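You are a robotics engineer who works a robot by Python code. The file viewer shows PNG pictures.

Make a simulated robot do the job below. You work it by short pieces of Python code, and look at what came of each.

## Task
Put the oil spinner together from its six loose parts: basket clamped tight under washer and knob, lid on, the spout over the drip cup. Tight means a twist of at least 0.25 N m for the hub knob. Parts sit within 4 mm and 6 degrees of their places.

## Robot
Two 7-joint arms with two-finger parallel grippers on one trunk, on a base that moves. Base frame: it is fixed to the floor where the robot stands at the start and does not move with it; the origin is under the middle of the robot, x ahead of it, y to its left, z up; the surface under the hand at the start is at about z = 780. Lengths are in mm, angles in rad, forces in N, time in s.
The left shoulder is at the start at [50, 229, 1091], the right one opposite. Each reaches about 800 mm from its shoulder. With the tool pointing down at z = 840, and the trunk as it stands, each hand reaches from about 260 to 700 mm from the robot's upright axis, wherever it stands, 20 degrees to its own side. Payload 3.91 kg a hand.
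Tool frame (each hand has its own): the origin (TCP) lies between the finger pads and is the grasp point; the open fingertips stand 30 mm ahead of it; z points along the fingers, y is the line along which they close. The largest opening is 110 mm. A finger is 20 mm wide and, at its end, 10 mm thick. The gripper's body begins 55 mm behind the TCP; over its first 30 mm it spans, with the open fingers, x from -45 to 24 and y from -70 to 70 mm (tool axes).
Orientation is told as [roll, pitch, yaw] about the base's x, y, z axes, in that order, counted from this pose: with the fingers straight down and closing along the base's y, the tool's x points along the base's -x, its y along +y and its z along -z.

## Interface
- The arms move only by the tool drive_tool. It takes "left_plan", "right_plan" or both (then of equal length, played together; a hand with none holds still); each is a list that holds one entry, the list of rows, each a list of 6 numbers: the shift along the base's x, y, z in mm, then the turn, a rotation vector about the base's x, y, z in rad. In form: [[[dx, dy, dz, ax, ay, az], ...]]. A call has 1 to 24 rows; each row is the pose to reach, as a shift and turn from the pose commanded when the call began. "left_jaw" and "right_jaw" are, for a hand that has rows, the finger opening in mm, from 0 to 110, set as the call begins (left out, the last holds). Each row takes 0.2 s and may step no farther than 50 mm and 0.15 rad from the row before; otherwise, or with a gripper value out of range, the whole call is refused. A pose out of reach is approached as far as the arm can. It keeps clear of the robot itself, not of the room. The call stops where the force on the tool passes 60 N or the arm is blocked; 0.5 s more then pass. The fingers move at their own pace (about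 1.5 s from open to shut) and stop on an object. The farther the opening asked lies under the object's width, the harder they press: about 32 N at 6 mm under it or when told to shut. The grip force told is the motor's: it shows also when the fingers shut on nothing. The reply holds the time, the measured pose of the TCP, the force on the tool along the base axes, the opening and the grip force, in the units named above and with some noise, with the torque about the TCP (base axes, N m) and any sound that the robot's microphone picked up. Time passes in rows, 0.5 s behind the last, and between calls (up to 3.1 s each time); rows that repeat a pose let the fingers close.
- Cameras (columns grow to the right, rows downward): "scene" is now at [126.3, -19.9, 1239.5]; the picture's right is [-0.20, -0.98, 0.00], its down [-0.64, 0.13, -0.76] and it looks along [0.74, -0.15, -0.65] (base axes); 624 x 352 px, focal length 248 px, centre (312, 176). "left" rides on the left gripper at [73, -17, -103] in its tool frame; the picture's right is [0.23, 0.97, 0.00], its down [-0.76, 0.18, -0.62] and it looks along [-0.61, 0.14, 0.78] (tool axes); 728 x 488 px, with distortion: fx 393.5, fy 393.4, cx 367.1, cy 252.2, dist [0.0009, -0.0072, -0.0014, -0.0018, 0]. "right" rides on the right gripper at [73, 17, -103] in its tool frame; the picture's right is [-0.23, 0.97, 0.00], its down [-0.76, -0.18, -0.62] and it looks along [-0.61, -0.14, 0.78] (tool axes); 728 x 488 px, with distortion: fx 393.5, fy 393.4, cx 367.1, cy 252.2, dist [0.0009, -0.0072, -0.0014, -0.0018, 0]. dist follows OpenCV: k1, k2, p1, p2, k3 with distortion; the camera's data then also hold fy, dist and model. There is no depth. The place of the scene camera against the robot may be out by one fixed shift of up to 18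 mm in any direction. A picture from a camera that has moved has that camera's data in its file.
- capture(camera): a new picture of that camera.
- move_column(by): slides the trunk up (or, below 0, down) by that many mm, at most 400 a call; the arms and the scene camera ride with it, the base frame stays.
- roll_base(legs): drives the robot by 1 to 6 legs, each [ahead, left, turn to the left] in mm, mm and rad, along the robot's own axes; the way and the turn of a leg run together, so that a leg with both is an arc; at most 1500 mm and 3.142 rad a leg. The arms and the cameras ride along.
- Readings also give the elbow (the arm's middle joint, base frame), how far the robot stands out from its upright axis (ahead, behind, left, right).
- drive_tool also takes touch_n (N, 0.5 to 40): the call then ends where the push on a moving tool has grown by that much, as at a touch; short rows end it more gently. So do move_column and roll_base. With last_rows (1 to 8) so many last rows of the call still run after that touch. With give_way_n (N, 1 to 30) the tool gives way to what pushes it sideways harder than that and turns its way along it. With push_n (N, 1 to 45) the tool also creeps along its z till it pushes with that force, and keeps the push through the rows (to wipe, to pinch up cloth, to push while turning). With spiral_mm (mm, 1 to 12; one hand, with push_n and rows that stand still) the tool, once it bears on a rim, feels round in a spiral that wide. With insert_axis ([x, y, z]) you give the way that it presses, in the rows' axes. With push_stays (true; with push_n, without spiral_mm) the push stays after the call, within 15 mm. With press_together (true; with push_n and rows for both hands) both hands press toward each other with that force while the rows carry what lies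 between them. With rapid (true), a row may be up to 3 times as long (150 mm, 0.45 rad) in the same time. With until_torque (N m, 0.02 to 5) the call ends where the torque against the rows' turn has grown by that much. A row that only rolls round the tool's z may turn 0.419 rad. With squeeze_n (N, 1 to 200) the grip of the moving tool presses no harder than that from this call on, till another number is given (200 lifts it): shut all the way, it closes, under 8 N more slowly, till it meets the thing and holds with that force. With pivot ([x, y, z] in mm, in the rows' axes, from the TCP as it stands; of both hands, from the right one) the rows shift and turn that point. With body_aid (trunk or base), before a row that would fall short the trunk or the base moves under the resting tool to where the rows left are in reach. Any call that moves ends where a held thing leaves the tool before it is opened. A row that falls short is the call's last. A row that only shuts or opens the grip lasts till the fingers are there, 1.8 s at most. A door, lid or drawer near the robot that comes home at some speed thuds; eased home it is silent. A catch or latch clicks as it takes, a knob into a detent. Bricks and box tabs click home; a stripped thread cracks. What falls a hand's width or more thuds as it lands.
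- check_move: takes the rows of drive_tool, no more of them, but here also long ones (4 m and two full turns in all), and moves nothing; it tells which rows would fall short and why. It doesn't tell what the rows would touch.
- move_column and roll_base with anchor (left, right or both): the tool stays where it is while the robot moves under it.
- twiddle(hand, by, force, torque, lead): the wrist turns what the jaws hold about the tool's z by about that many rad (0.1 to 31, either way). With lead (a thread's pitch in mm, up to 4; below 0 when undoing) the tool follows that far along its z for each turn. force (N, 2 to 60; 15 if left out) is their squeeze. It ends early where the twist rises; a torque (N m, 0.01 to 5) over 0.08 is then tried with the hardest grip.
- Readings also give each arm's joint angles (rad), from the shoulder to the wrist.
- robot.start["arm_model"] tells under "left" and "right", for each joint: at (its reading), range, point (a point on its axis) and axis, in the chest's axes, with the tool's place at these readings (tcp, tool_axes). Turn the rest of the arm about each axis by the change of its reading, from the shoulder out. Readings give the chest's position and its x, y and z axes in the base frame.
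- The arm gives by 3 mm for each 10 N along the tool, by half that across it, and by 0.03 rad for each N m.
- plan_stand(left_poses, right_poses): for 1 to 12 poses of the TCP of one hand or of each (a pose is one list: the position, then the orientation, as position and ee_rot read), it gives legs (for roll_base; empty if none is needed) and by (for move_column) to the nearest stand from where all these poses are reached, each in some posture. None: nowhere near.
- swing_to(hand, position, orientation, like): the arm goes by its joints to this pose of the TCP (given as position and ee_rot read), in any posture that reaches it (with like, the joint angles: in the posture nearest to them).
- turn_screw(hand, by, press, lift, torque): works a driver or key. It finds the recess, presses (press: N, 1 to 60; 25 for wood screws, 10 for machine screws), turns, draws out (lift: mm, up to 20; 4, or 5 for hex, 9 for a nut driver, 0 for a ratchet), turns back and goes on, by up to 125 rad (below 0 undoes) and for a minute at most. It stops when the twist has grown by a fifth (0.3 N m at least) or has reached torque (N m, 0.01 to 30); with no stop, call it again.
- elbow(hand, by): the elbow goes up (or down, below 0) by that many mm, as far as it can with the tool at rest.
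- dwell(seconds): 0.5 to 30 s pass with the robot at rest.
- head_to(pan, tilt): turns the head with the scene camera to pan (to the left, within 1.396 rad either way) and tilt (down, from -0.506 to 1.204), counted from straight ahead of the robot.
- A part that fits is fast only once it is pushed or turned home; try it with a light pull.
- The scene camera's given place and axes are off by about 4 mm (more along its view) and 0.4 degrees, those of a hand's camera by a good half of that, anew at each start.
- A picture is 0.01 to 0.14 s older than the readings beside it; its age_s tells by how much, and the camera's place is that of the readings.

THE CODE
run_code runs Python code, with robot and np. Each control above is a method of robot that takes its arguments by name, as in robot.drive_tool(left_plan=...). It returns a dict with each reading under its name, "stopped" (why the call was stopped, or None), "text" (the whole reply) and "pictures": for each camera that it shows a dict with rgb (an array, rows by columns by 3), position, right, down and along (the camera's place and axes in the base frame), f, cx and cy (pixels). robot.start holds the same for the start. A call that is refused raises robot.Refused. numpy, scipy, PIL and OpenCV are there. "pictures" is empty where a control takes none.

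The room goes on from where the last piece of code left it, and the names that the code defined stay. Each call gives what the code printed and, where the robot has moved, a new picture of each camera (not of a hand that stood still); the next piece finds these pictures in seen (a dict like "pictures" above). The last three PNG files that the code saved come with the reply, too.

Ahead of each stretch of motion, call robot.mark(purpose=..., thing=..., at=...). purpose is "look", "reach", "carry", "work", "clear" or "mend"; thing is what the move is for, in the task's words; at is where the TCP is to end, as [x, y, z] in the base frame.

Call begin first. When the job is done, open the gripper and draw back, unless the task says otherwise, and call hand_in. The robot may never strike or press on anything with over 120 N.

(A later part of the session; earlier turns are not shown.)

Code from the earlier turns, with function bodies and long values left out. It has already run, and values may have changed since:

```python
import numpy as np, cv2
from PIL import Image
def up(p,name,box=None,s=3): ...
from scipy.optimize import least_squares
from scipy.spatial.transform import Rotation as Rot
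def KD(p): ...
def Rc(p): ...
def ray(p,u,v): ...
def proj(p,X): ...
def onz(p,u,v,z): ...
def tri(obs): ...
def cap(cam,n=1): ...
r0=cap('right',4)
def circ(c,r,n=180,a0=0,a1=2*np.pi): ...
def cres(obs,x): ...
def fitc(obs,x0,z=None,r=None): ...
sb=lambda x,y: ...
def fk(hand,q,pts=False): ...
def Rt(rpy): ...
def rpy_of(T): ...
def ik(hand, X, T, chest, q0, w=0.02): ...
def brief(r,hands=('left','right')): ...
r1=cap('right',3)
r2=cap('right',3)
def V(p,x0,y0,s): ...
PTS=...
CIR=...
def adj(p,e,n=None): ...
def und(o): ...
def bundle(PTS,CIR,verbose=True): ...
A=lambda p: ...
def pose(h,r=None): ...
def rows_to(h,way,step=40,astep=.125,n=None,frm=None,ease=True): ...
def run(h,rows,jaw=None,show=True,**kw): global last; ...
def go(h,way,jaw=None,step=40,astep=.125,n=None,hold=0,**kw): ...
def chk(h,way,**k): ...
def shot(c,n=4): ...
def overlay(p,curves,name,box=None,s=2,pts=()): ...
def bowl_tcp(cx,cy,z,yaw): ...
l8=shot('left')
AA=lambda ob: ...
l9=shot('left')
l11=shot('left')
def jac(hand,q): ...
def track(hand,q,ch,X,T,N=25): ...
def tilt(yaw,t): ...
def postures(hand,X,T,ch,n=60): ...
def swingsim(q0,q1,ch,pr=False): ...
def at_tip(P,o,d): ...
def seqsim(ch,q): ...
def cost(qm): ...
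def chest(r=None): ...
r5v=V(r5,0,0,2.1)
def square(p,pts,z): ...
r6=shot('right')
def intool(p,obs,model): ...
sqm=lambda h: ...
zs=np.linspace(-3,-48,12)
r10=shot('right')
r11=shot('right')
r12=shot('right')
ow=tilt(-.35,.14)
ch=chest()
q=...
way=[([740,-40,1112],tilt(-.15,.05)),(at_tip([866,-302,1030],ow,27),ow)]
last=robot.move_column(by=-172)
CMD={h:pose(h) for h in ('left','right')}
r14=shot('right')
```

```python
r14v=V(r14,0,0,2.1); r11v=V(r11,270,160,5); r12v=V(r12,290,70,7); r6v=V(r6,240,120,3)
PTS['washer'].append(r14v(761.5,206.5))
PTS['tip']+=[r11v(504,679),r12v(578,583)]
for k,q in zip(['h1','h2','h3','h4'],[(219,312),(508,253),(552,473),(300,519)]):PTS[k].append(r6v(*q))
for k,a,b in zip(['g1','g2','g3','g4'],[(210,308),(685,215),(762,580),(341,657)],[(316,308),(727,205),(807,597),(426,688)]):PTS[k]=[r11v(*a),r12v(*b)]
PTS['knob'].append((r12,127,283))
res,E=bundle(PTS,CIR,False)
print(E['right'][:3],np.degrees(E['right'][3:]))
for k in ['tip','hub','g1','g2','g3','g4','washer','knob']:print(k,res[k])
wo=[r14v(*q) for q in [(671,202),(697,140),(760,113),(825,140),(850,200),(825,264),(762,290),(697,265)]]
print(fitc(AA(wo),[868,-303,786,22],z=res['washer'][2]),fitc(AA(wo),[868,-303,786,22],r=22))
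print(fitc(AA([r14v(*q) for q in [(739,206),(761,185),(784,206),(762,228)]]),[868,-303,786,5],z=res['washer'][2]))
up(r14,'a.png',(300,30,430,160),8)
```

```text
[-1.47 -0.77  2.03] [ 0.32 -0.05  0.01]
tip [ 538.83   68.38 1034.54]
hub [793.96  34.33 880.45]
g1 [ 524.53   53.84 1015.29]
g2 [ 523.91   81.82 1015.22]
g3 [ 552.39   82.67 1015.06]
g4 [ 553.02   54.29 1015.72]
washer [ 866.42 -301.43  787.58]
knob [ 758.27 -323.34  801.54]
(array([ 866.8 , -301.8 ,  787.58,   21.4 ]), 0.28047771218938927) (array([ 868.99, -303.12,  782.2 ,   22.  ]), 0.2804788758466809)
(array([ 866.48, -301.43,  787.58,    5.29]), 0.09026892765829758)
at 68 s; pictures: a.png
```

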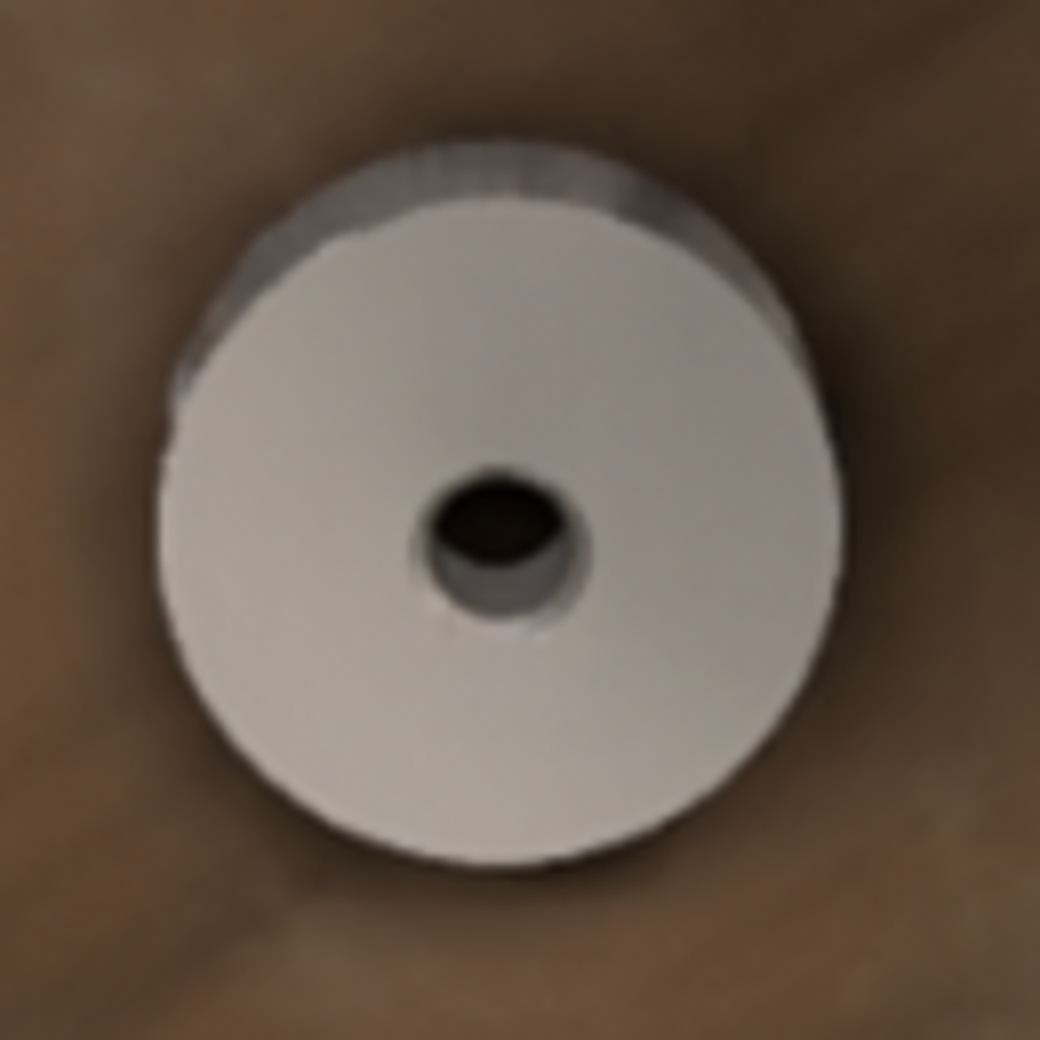

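```python
go('right',[([862.7,-300.6,824],ow)],step=25)
go('right',[([862.7,-300.6,811],ow)],n=4,touch_n=2.5)
r15=shot('right')
up(r15,'a.png',(240,100,520,300),5)
```

```text
stopped: None | t 69.6 | base [76.7, 6.0, 0.929] chest [77.8, 6.5, 1101.8]
  right [862.4, -299.3, 822.7] [0.001, -0.139, -0.35] F [0.4, -0.1, 0.0] M [0.0, 0.02, 0.01] w 61.9 gf 0.0 
     q [0.946, 1.576, -1.454, 0.672, 1.939, -1.133, 0.326] elb [549.1, -261.7, 1093.0]
  extra: ["right joints allow a turn about the tool's z of: [2.618, -3.316]"]
  cmd [ 862.7 -300.6  824. ] [0.0, -0.14, -0.35]
stopped: stopped in row 4 (right hand): the force on the tool changed by as much as was asked; the commanded pose now lies on the row's line, as far along as the tool got | t 71.2 | base [76.7, 6.0, 0.929] chest [77.8, 6.5, 1101.8]
  right [861.6, -299.3, 811.2] [0.001, -0.139, -0.35] F [0.5, -0.2, 0.7] M [0.02, -0.01, -0.03] w 61.9 gf 0.5 
     q [0.922, 1.552, -1.47, 0.641, 1.976, -1.112, 0.311] elb [554.8, -257.2, 1089.3]
  extra: ["right joints allow a turn about the tool's z of: [2.618, -3.316]", "stopped in row 4 (right hand): the force on the tool changed by as much as was asked; the commanded pose now lies on the row's line, as far along as the tool got"]
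  cmd [ 861.6 -299.3  811.2] [0.001, -0.139, -0.35]
at 71 s; pictures: scene, right, a.png
```

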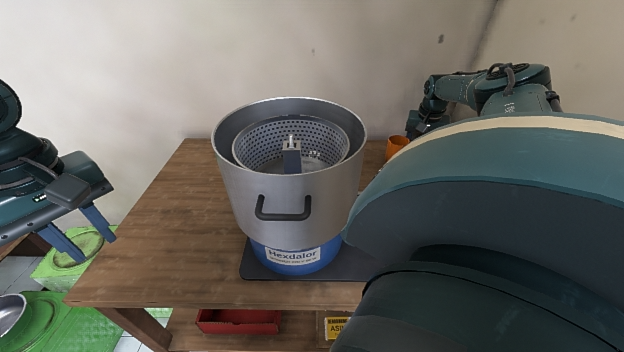

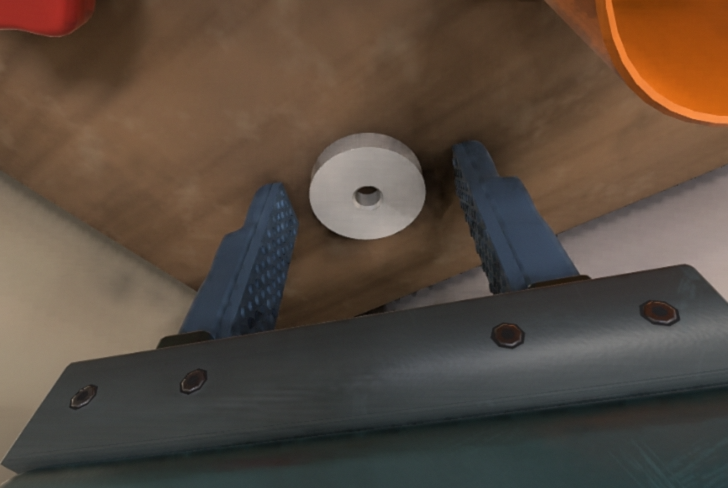

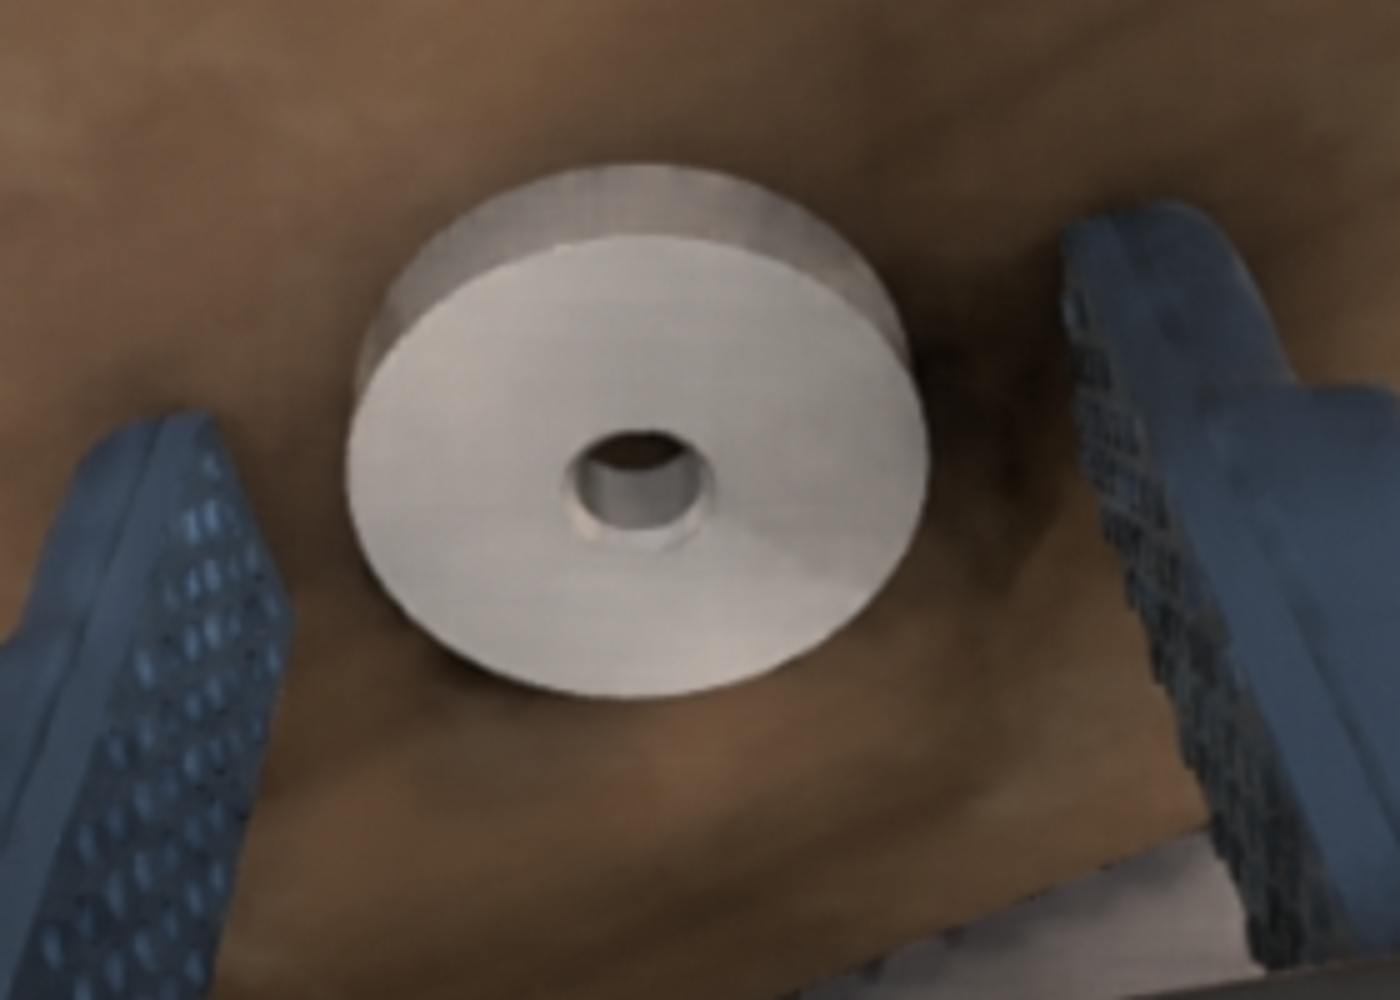

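```python
r15v=V(r15,240,100,5)
wo=[r15v(*q) for q in [(346,475),(400,345),(520,262),(650,234),(790,273),(890,360),(930,460),(880,590),(760,675),(630,699),(480,665),(385,585)]]
c,_=fitc(AA(wo),[868,-303,788,22],z=788);X,T=pose('right');d=T.T@(c[:3]-X);print(c,d)
sh=T[:,1]*d[1]+np.array([0,0,.6])
run('right',[np.r_[sh,0,0,0]]*3,jaw=0)
r16=shot('right')
up(r16,'a.png',(240,100,520,300),5)
```

```text
[ 867.86 -301.41  788.     21.17] [-3.32  0.14 23.89]
stopped: None | t 72.4 | base [76.7, 6.0, 0.929] chest [77.8, 6.5, 1101.8]
  right [863.2, -299.9, 813.0] [0.001, -0.139, -0.35] F [-0.5, 0.4, 0.0] M [-0.02, 0.01, -0.01] w 40.8 gf 31.8 
     q [0.923, 1.553, -1.468, 0.642, 1.972, -1.114, 0.311] elb [552.7, -256.8, 1086.7]
  extra: ['left_mean force: [-0.51, 0.41, 0.07]', 'right_mean force: [0.1, -0.29, -0.02]', "right joints allow a turn about the tool's z of: [2.618, -3.316]"]
  cmd [ 861.65 -299.17  811.8 ] [0.001, -0.139, -0.35]
at 72 s; pictures: scene, right, a.png
```

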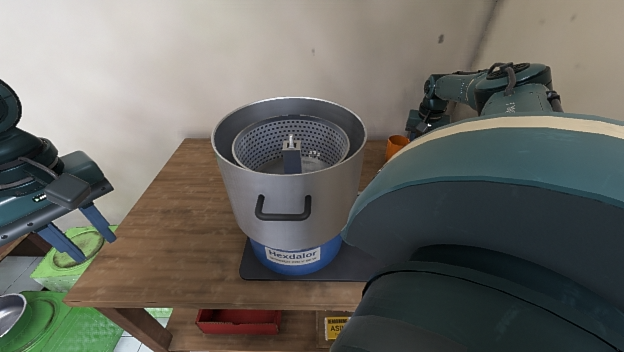

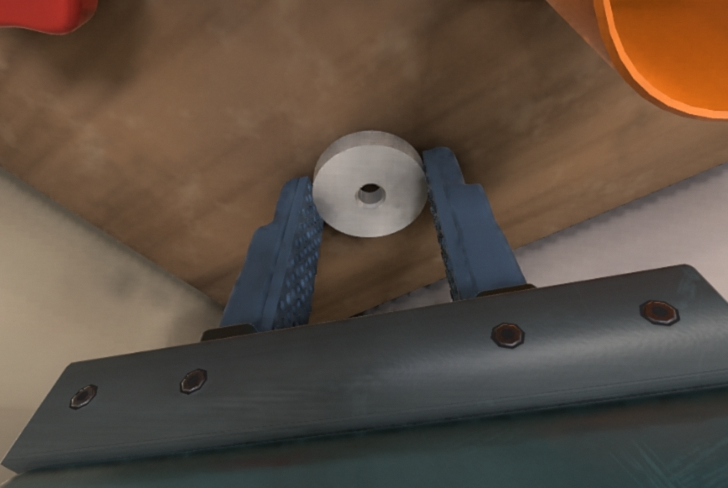

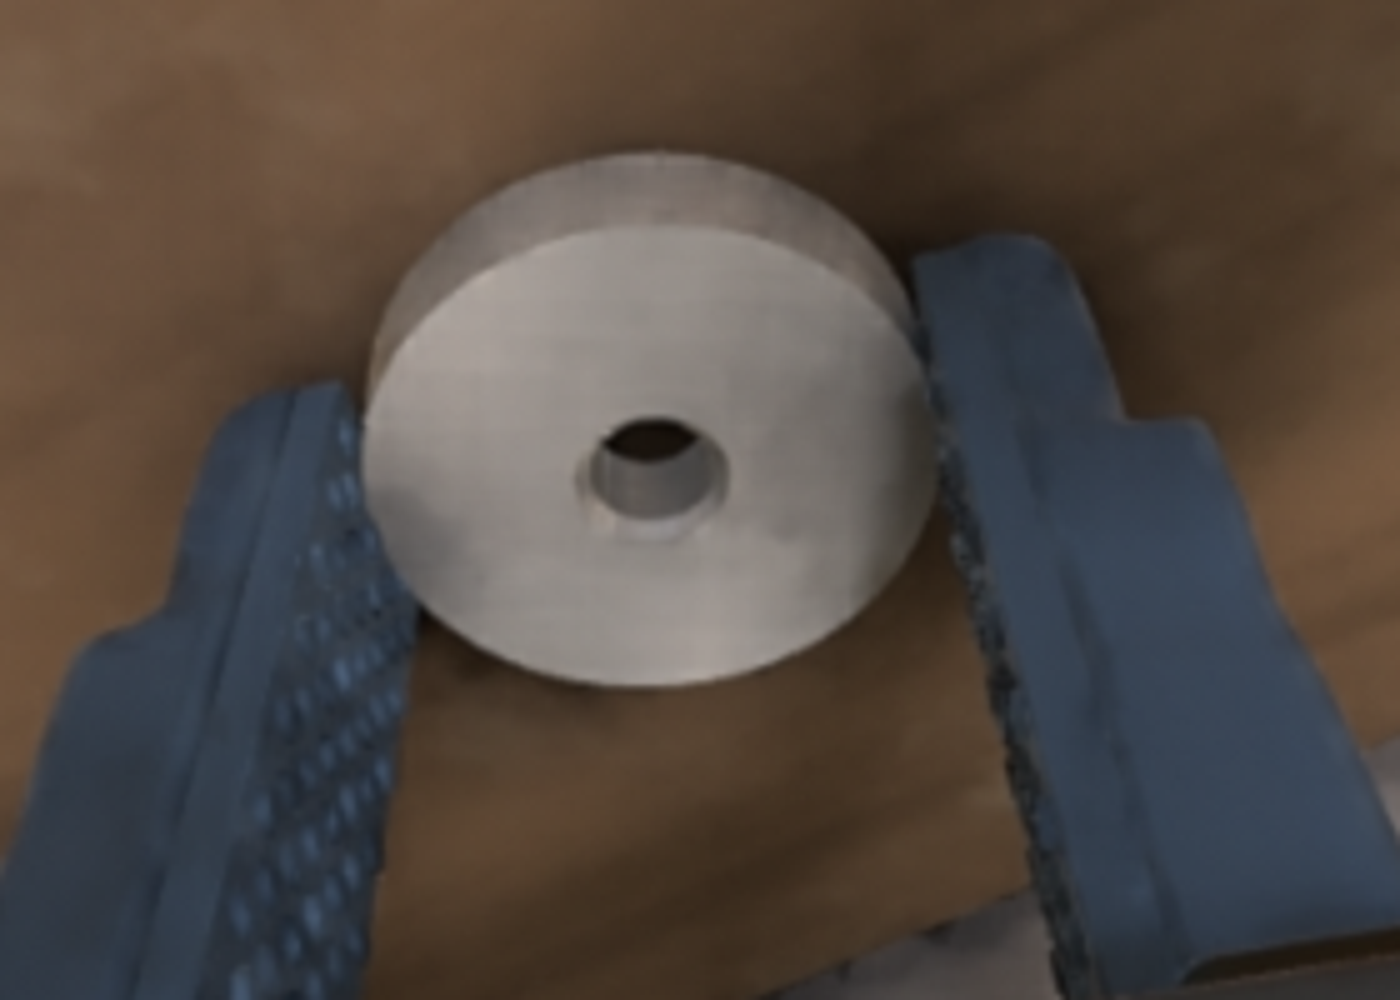

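```python
robot.mark(purpose='carry',thing='washer',at=[532,68,1048])
last=robot.move_column(by=170); brief(last,('right',))
CMD={h:pose(h) for h in ('left','right')}
os_=[0,-.139,0.0]
way=[([830,-200,1075],[0,-.139,-.28]),([735,-35,1114],[0,-.139,-.15]),([532,68.3,1113],os_)]
ch=chest();q=np.array(last['right_joint angles']);mn=0
for X,o in way:
    q,lg=track('right',q,ch,X,Rt(o));mn=min(mn,lg[:,2].min())
print('elbow min y',mn); chk('right',way)
if mn>-330 and last['right_grip_width']>38:
    go('right',way)
    r17=shot('right',6); s13=shot('scene',6)
    up(r17,'a.png',(280,70,460,250),6)
```

```text
stopped: None | t 75.0 | base [76.7, 6.0, 0.929] chest [79.0, 7.2, 1271.6]
  right [862.4, -299.2, 982.2] [0.002, -0.137, -0.348] F [0.3, 0.2, 0.6] M [0.01, -0.03, 0.03] w 40.8 gf 31.9 
     q [0.951, 1.555, -1.503, 0.648, 1.977, -1.11, 0.311] elb [552.6, -260.0, 1259.6]
elbow min y -299.9697605779798
16 every row is in reach
stopped: None | t 78.7 | base [76.7, 6.0, 0.929] chest [78.8, 7.1, 1271.6]
  right [532.4, 68.5, 1114.2] [-0.005, -0.14, -0.004] F [0.1, 0.4, 0.1] M [-0.03, 0.01, -0.05] w 40.8 gf 31.8 
     q [1.089, 1.412, -0.939, 2.365, 1.496, -1.778, 1.845] elb [570.9, -219.8, 1252.9]
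  extra: ["right joints allow a turn about the tool's z of: [1.047, -4.712]"]
  cmd [ 532.    68.3 1113. ] [0.0, -0.139, 0.0]
at 79 s; pictures: scene, right, left, a.png
```

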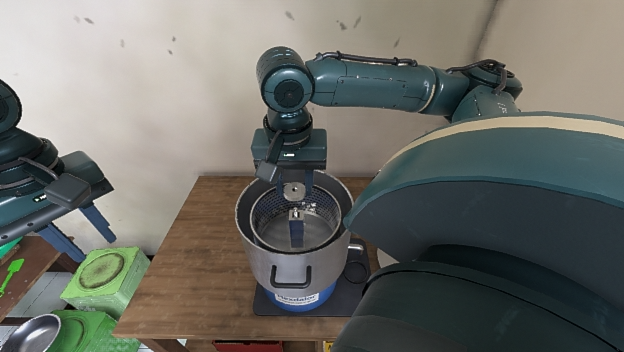

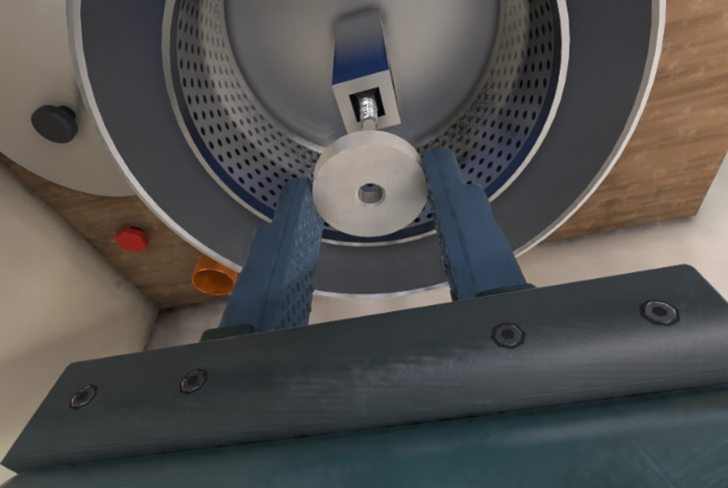

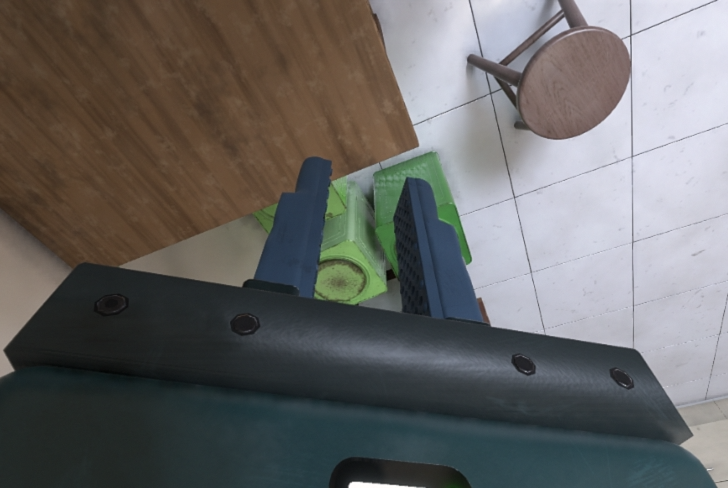

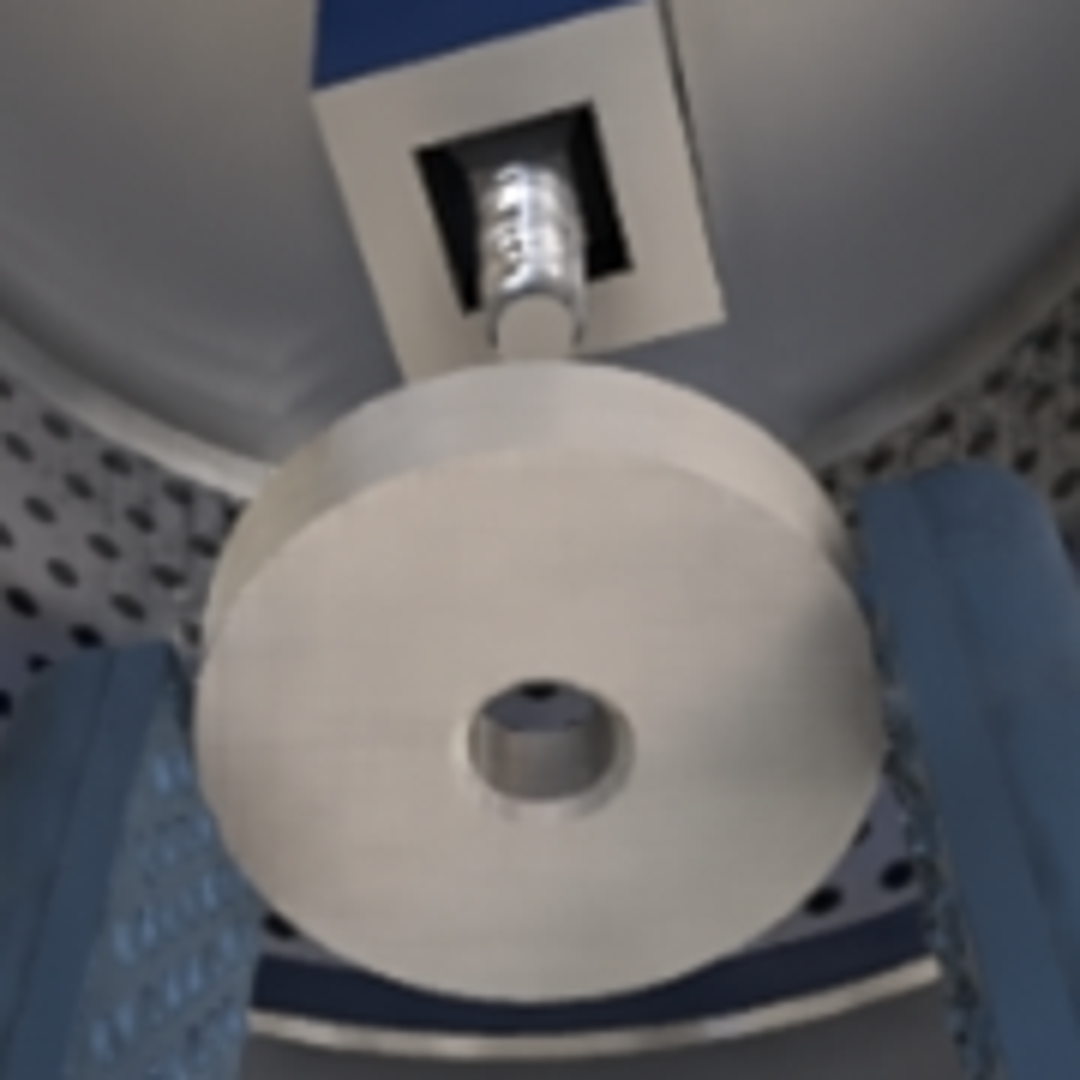

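```python
from scipy.ndimage import map_coordinates, gaussian_filter
r17v=V(r17,280,70,6); r16v=V(r16,240,100,5)
def edgepts(p,c,a0=0,a1=2*np.pi,n=60,w=3,thr=4):
    a=A(p);im=p['rgb'].astype(float);C=proj(a,circ(c,c[3],n,a0,a1));C2=proj(a,circ(c,c[3],n,a0+1e-3,a1+1e-3));out=[]
    for u,u2 in zip(C,C2):
        if not(4<u[0]<im.shape[1]-5 and 4<u[1]<im.shape[0]-5):continue
        t=u2-u;t/=np.linalg.norm(t);nn=np.array([-t[1],t[0]]);s=np.arange(-w,w+.01,.1)
        pr=np.array([np.mean([map_coordinates(im[:,:,k],[u[1]+s*nn[1]+j*t[1],u[0]+s*nn[0]+j*t[0]],order=1) for j in(-1,0,1)],0) for k in range(3)])
        g=np.linalg.norm(gaussian_filter(np.gradient(pr,.1,axis=1),(0,5)),axis=0);i=g.argmax()
        if g[i]>thr and 0<i<len(s)-1:out.append((p,)+tuple(u+s[i]*nn))
    return out
wo=[r16v(*q) for q in [(362,465),(415,335),(530,255),(660,224),(800,263),(900,350),(938,455),(890,580),(770,665),(645,688),(490,652),(400,575)]]
c,_=fitc(AA(wo),[868,-303,788,22],z=788); wo=edgepts(r16,c,w=2)
print('washer on table',fitc(AA(wo),c,z=788))
wo=[(r17,)+o[1:] for o in wo]
for k in [dict(z=1114.2-24.2),dict(z=1114.2-25),dict(r=21),dict(r=20.6)]: print(k,fitc(AA(wo),[539,68,1090,21],**k))
hubobs=[r17v(*q) for q in [(311,94),(658,-2),(724,319),(414,150),(592,99),(634,268),(464,314)]]
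print('hub pnp',intool(r17,hubobs,sqm(14)[:3]+sqm(7.5)))
square(r17,hubobs[3:],1015.3)
print('diag',(onz(A(r17),*hubobs[0][1:],1015.3)+onz(A(r17),*hubobs[2][1:],1015.3))/2,'tip',onz(A(r17),*r17v(535,334)[1:],1034.5))
for p in (r12,r17):
    e=edgepts(p,[539,68,1048,115.6],n=120,w=3,thr=8);print(len(e),fitc(AA(e),[539,68,1048,115.5],z=1048))
print('r12 tip',onz(A(r12),*r12v(578,583)[1:],1034.5),'r11 tip',onz(A(r11),*r11v(504,679)[1:],1034.5))
```

```text
washer on table (array([ 866.27, -299.22,  788.  ,   21.18]), 0.2428420227734572)
{'z': 1090.0} (array([ 535.54,   67.01, 1090.  ,   21.1 ]), 0.3159547193629318)
{'z': 1089.2} (array([ 536.17,   66.89, 1089.2 ,   21.25]), 0.31595497801410893)
{'r': 21} (array([ 535.1 ,   67.1 , 1090.56,   21.  ]), 0.31595275692194297)
{'r': 20.6} (array([ 533.41,   67.42, 1092.71,   20.6 ]), 0.31595181165911523)
hub pnp (array([ 537.29,   67.52, 1016.77]), array([-0.02,  0.02,  0.02]), array([ 8.75, -0.47, 97.17]))
[ 537.97   67.37 1015.3 ] [15.   14.99 15.06 14.96] [2.47 1.7  2.36 1.45]
diag [ 538.02   67.32 1015.3 ] tip [ 538.54   67.44 1034.5 ]
40 (array([ 539.42,   67.8 , 1048.  ,  115.91]), 0.7264334954935876)
38 (array([ 539.69,   68.38, 1048.  ,  116.24]), 0.6680431231536266)
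r12 tip [ 538.68   68.06 1034.5 ] r11 tip [ 538.03   68.49 1034.5 ]
at 79 s; pictures: none, as the robot has not moved
```

```python
rows=[[1.4,.2,-10,.001,0,0],[2.7,.4,-20,.003,0,0],[2.7,.4,-30,.003,0,0]]+[[2.7,.4,z,.003,0,0] for z in np.arange(-38,-71,-4.)]
run('right',rows,touch_n=4)
r18=shot('right')
up(r18,'a.png',(280,90,460,270),6)
```

```text
stopped: stopped in row 12 (right hand): the force on the tool changed by as much as was asked; the commanded pose now lies on the row's line, as far along as the tool got | t 82.4 | base [76.7, 6.0, 0.929] chest [78.7, 7.2, 1271.6]
  right [535.3, 69.4, 1049.1] [0.002, -0.142, 0.004] F [-0.4, 1.2, 1.0] M [0.0, -0.01, -0.03] w 40.8 gf 31.7 
     q [0.934, 1.428, -1.04, 2.358, 1.302, -1.595, 1.834] elb [568.0, -228.0, 1244.8]
  extra: ["right joints allow a turn about the tool's z of: [1.047, -4.712]", "stopped in row 12 (right hand): the force on the tool changed by as much as was asked; the commanded pose now lies on the row's line, as far along as the tool got"]
  cmd [ 535.3   69.4 1049.1] [0.002, -0.142, 0.004]
at 82 s; pictures: scene, right, a.png
```

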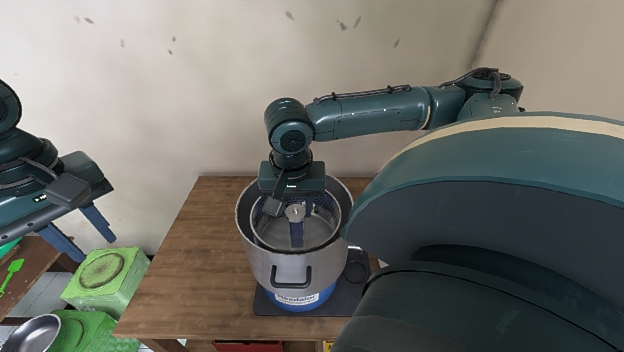

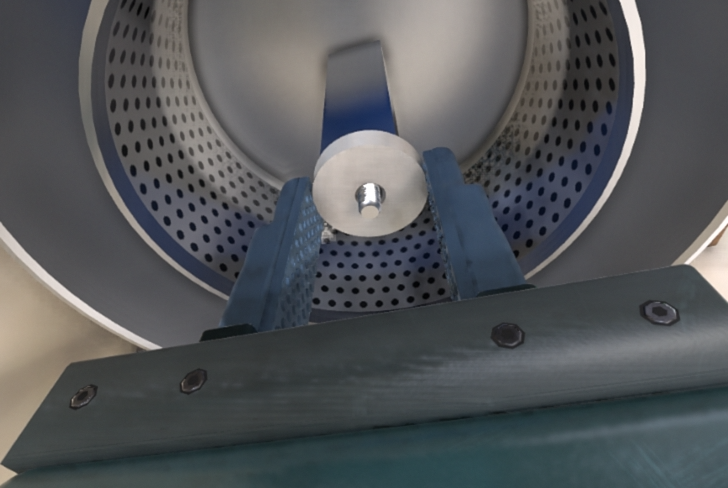

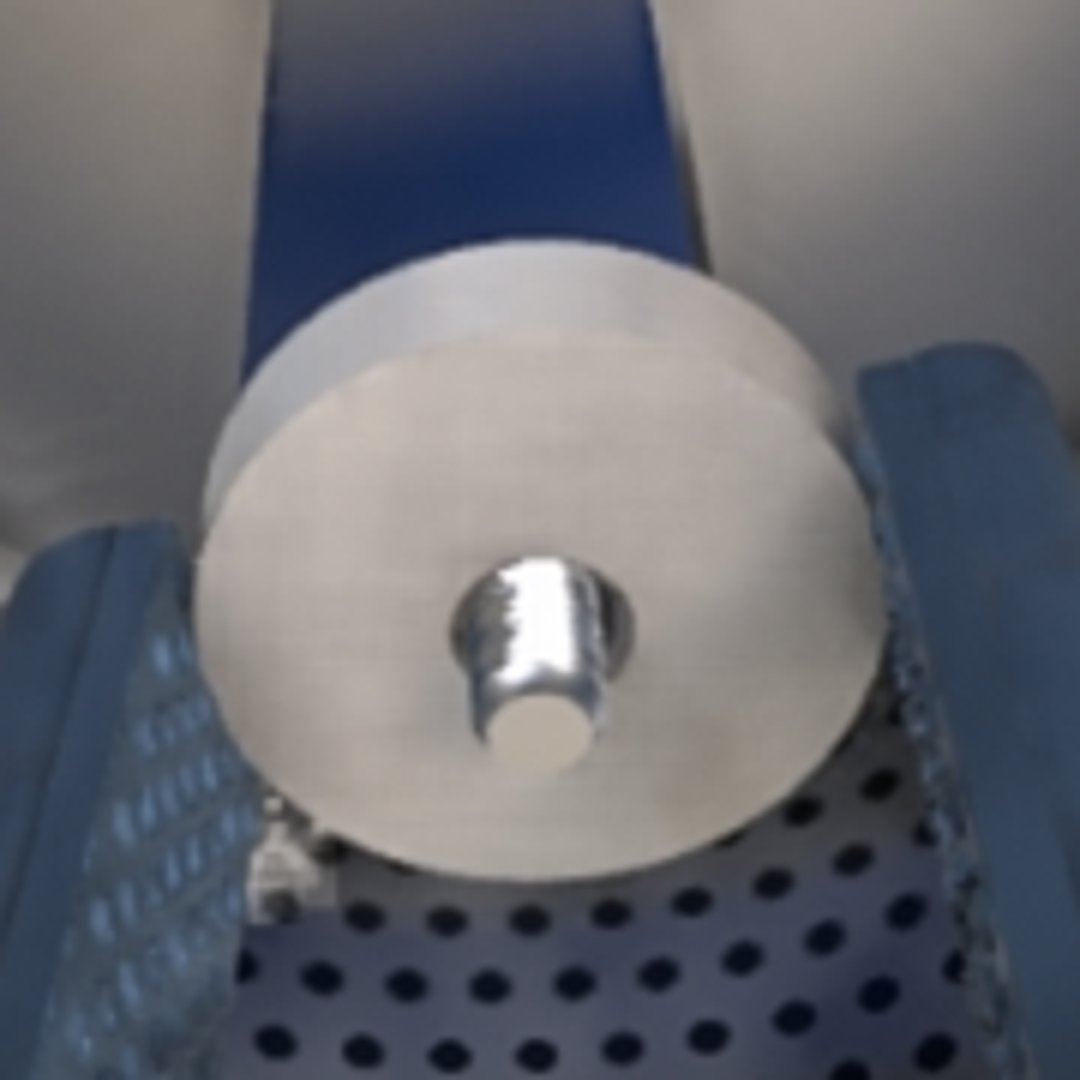

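```python
def rect(p,c,half=30,ppm=8):
    n=int(2*half*ppm);g=(np.arange(n)-n/2+.5)/ppm;Y,Xx=np.meshgrid(-g,-g)  # up=+x, left=+y
    uv=proj(A(p),np.c_[c[0]+Xx.ravel(),c[1]+Y.ravel(),np.full(n*n,c[2])]).astype(np.float32).reshape(n,n,2)
    im=cv2.remap(p['rgb'],uv[...,0],uv[...,1],cv2.INTER_CUBIC);cv2.drawMarker(im,(n//2,n//2),(0,255,0),cv2.MARKER_CROSS,14,1);return im
Image.fromarray(np.vstack([np.hstack([rect(p,res['knob']) for p in (r0,r1,r2)]),np.hstack([rect(p,res['knob']) for p in (l8,l9,l11)])])).save('a.png')
```

```text
at 82 s; pictures: a.png
```

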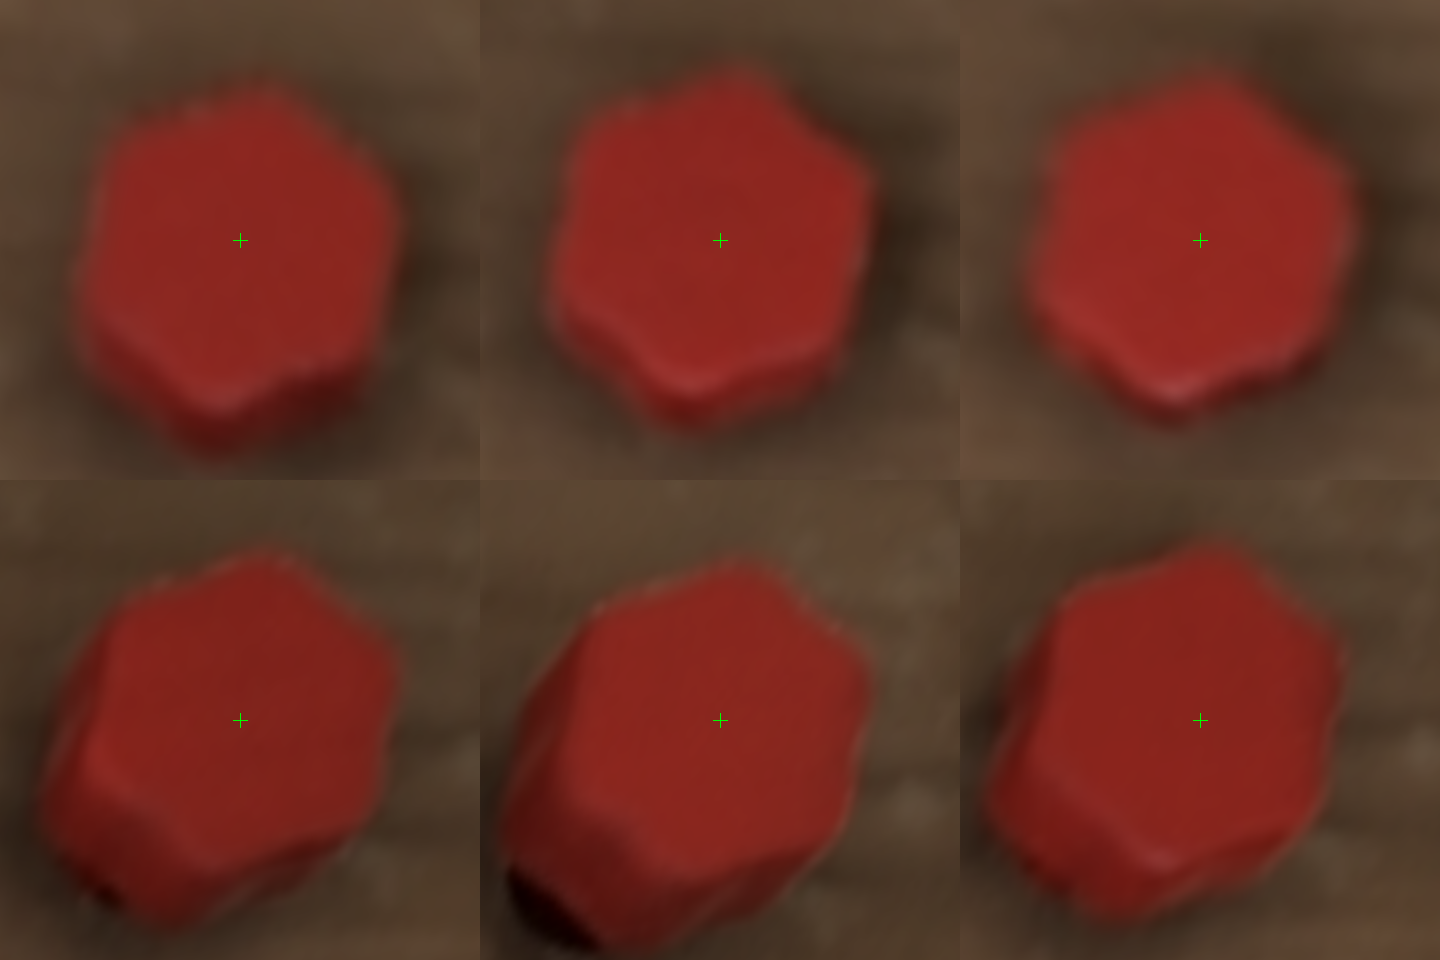

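```python
def simway(way,h='right'):
    ch=chest();q=np.array(last[h+'_joint angles']);rows=rows_to(h,way);L=[]
    for w in rows:
        q,lg=track(h,q,ch,CMD[h][0]+w[:3],Rot.from_rotvec(w[3:]).as_matrix()@CMD[h][1],3);L.append(lg)
    L=np.vstack(L);print('rows',len(rows),'err %.1f elbow min y %.0f min z %.0f margin %.2f'%(L[:,0].max(),L[:,2].min(),L[:,3].min(),L[:,4].min()),'end',L[-1,1:4],q);return L
ok_=[0,0,-.157]
way=[([540,68,1100],[0,-.1,0]),([630,25,1112],[0,-.05,0]),([765,-110,1085],[0,0,-.08]),([775,-270,960],ok_),([758,-323.3,878],ok_)]
L=simway(way);chk('right',way);print((rows_to('right',way)[:,:3]+CMD['right'][0])[:9])
if L[:,2].min()>-330:
    robot.mark(purpose='clear',thing='washer',at=[540,68,1100])
    run('right',np.zeros((1,6)),jaw=60,show=False)
    r19=shot('right')
    robot.mark(purpose='reach',thing='hub knob',at=[758,-323,815])
    go('right',way)
    r20=shot('right'); up(r20,'a.png',(290,30,440,180),7); up(r19,'b.png',(280,90,460,270),4)
```

```text
rows 18 err 0.0 elbow min y -309 min z 1244 margin 0.16 end [ 537.18 -280.59 1267.55] [ 0.84  1.64 -1.93  0.96  2.44 -0.79  0.02]
18 every row is in reach
[[ 535.72   69.28 1066.87]
 [ 540.     68.   1099.99]
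 [ 575.08   53.25 1108.72]
 [ 610.57   36.15 1111.49]
 [ 644.26   15.61 1111.71]
 [ 676.62   -6.91 1109.35]
 [ 707.53  -31.13 1105.19]
 [ 735.82  -58.01 1099.27]
 [ 758.32  -89.27 1091.09]]
stopped: None | t 87.1 | base [76.7, 6.0, 0.929] chest [78.8, 7.2, 1271.6]
  right [757.8, -324.1, 879.0] [-0.006, 0.0, -0.158] F [-0.2, 0.3, -0.1] M [-0.01, 0.06, 0.01] w 59.8 gf 0.0 
     q [0.812, 1.634, -1.911, 0.949, 2.442, -0.799, 0.023] elb [538.9, -279.2, 1267.8]
  extra: ["right joints allow a turn about the tool's z of: [2.967, -2.967]"]
  cmd [ 758.  -323.3  878. ] [0.0, 0.0, -0.157]
at 87 s; pictures: scene, right, a.png, b.png
```

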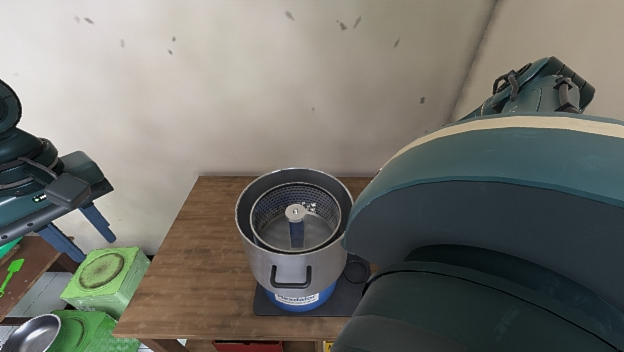

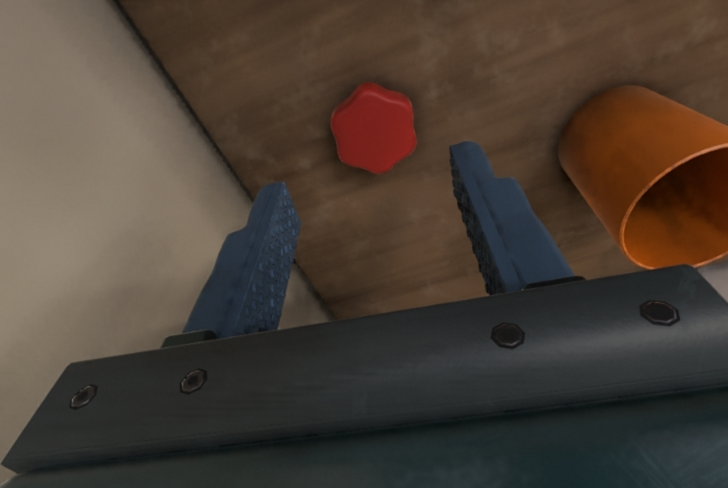

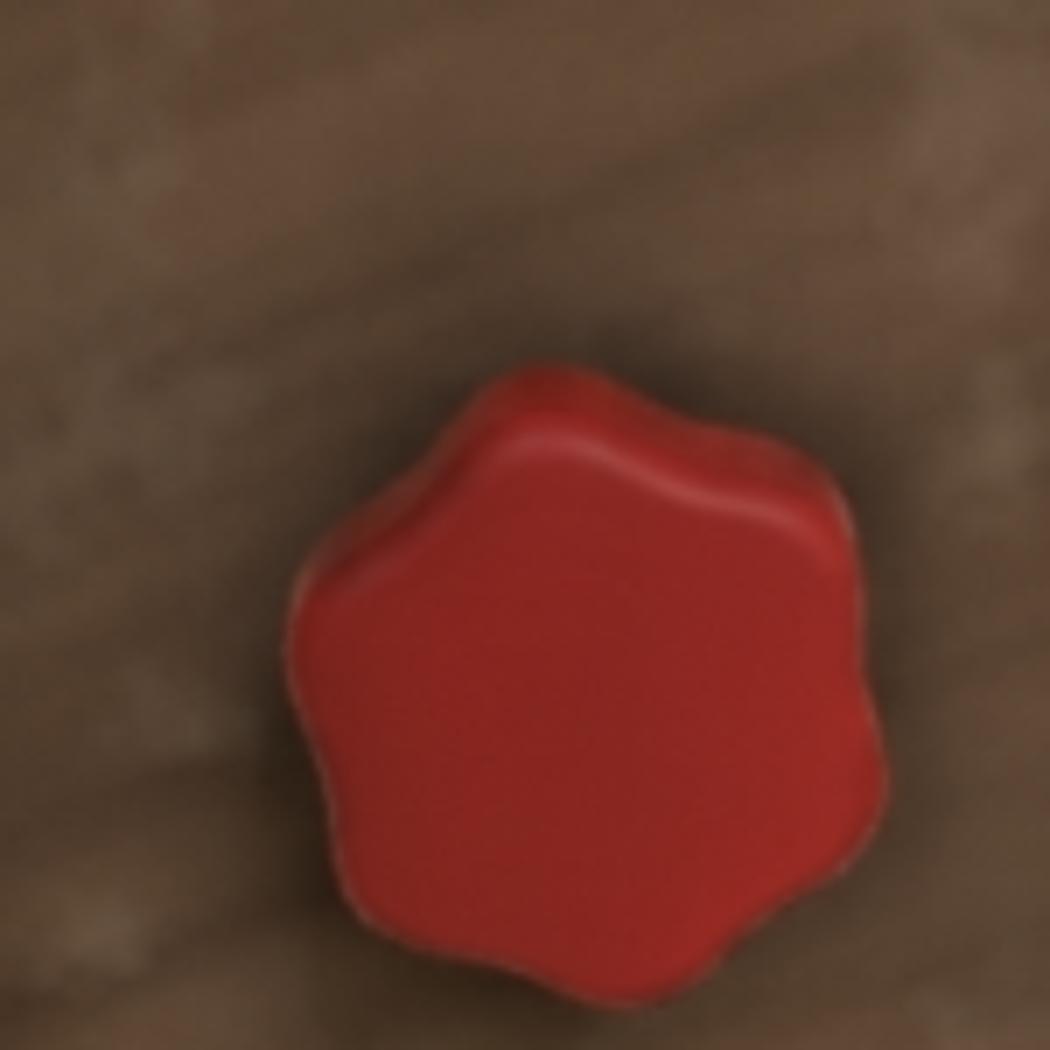

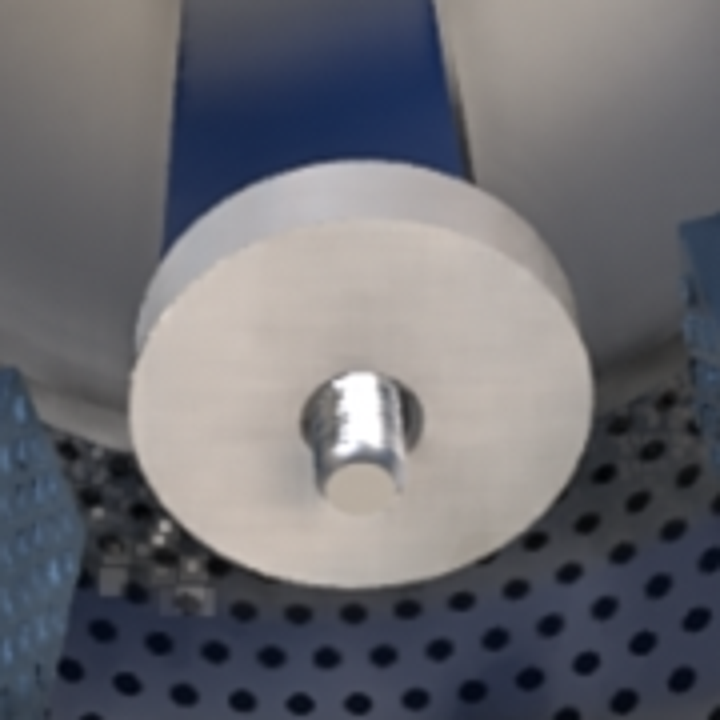

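```python
def star(x,z,n=240):
    t=np.linspace(0,2*np.pi,n,endpoint=False);r=x[3]+x[4]*np.cos(6*(t-x[5]));return np.c_[x[0]+r*np.cos(t),x[1]+r*np.sin(t),np.full(n,z)]
def redcont(p,c,half=80,s=6):
    u=proj(A(p),c)[0];x0=int(max(0,u[0]-half));y0=int(max(0,u[1]-half))
    im=cv2.resize(p['rgb'][y0:y0+2*half,x0:x0+2*half].astype(np.float32),None,fx=s,fy=s,interpolation=cv2.INTER_CUBIC)
    m=((im[...,0]-im[...,1])/(im[...,0]+im[...,1]+1)>.38).astype(np.uint8)
    cs,_=cv2.findContours(m,cv2.RETR_EXTERNAL,cv2.CHAIN_APPROX_NONE)
    cs=[k for k in cs if cv2.pointPolygonTest(k,(float((u[0]-x0)*s),float((u[1]-y0)*s)),False)>0][0][:,0]
    return (cs[::max(1,len(cs)//90)]+.5)/s-.5+[x0,y0]
def knobres(x,a,P):
    D=[]
    for z in np.linspace(x[2],x[2]-x[6],7):
        poly=proj(a,star(x,z,120)).astype(np.float32)
        D.append([cv2.pointPolygonTest(poly,(float(u),float(v)),True) for u,v in P])
    return np.max(D,0)
views=[(A(p),redcont(p,res['knob'])) for p in (r20,l9,l11,l8,r0,r1)]
f=lambda x:np.concatenate([knobres(x,a,P) for a,P in views])
x0=np.array([758,-323,802,19.5,1,-.157,10])
s=least_squares(lambda d:f(x0+(d-1)*np.array([1,1,1,1,1,.05,1])),np.ones(7),diff_step=.03,loss='soft_l1');KN=x0+(s.x-1)*np.array([1,1,1,1,1,.05,1]);print(np.round(KN,3).tolist(),np.sqrt(np.mean(s.fun**2)))
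def knobfit(p,c,z,yaw):
    a=A(p);P=redcont(p,[c[0],c[1],z]);mk=lambda d:np.r_[c[0]+d[0]-1,c[1]+d[1]-1,z,KN[3]+d[3]-1,KN[4],yaw+(d[2]-1)*.05,KN[6]]
    s=least_squares(lambda d:knobres(mk(d),a,P),np.ones(4),diff_step=.03,loss='soft_l1');x=mk(s.x);X,T=pose('right',p['reading'])
    print('knob',np.round(x,3).tolist(),'rms %.2f'%np.sqrt(np.mean(s.fun**2)),'in tool',T.T@(x[:3]-X));return x
x=knobfit(r20,KN[:2],KN[2],KN[5])
overlay(A(r20),[star(x,x[2]),star(x,x[2]-x[6])],'a.png',(310,70,440,190),7)
```

```text
[757.212, -321.818, 802.446, 19.066, 1.219, -0.183, 10.263] 0.8845583844086603
knob [756.844, -321.683, 802.446, 19.044, 1.219, -0.185, 10.263] rms 0.47 in tool [ 1.32  2.7  76.54]
at 87 s; pictures: a.png
```

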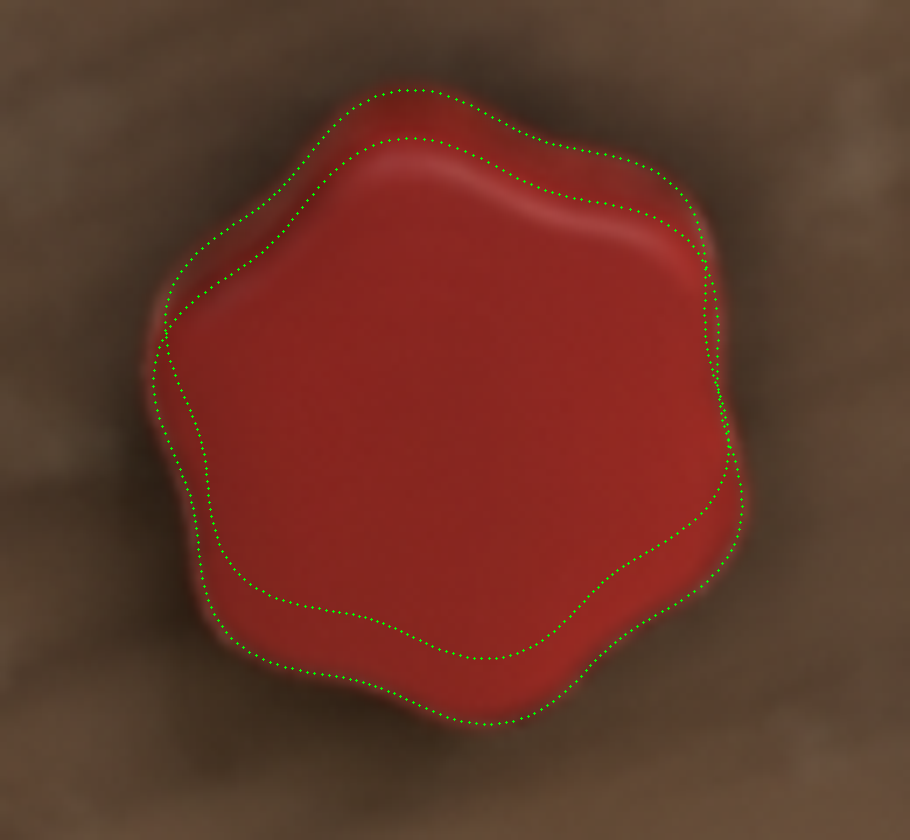

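```python
def toolpt(p,u,v,z):
    X,T=pose(p['cam'],p['reading']);o,d=ray(A(p),u,v);o=T.T@(o-X);d=T.T@d;return o+d*(z-o[2])/d[2]
for o in [r15v(208,412),r15v(293,610),r15v(1065,225),r5v(464,410),r5v(510,495),r5v(1096,272),r5v(1094,375)]:print(toolpt(*o,30))
way=[([756.8,-322.0,814.5],[0.003,0,-.184])];simway(way)
go('right',way,step=20)
r21=shot('right'); x=knobfit(r21,KN[:2],KN[2],KN[5])
overlay(A(r21),[star(x,x[2]),star(x,x[2]-x[6])],'a.png',(240,100,520,300),5)
```

```text
[  7.2  -30.44  30.  ]
[-11.19 -30.21  30.  ]
[ 7.58 33.4  30.  ]
[ 10.56 -56.33  30.  ]
[ -9.15 -56.29  30.  ]
[10.96 55.47 30.  ]
[-8.22 55.37 30.  ]
rows 3 err 0.0 elbow min y -276 min z 1213 margin 0.03 end [ 554.99 -244.85 1213.5 ] [ 0.65  1.41 -2.01  0.73  2.83 -0.74 -0.16]
stopped: None | t 88.4 | base [76.7, 6.0, 0.929] chest [78.9, 7.2, 1271.6]
  right [755.8, -322.6, 816.4] [-0.004, -0.001, -0.188] F [0.7, -0.4, 0.0] M [-0.02, 0.0, 0.0] w 59.8 gf 0.1 
     q [0.628, 1.417, -1.988, 0.728, 2.815, -0.738, -0.145] elb [553.6, -243.5, 1216.1]
  extra: ["right joints allow a turn about the tool's z of: [3.142, -2.793]"]
  cmd [ 756.8 -322.   814.5] [0.003, 0.0, -0.184]
knob [757.83, -321.977, 802.446, 18.92, 1.219, -0.195, 10.263] rms 0.52 in tool [-1.86  1.05 13.95]
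at 88 s; pictures: scene, right, a.png
```

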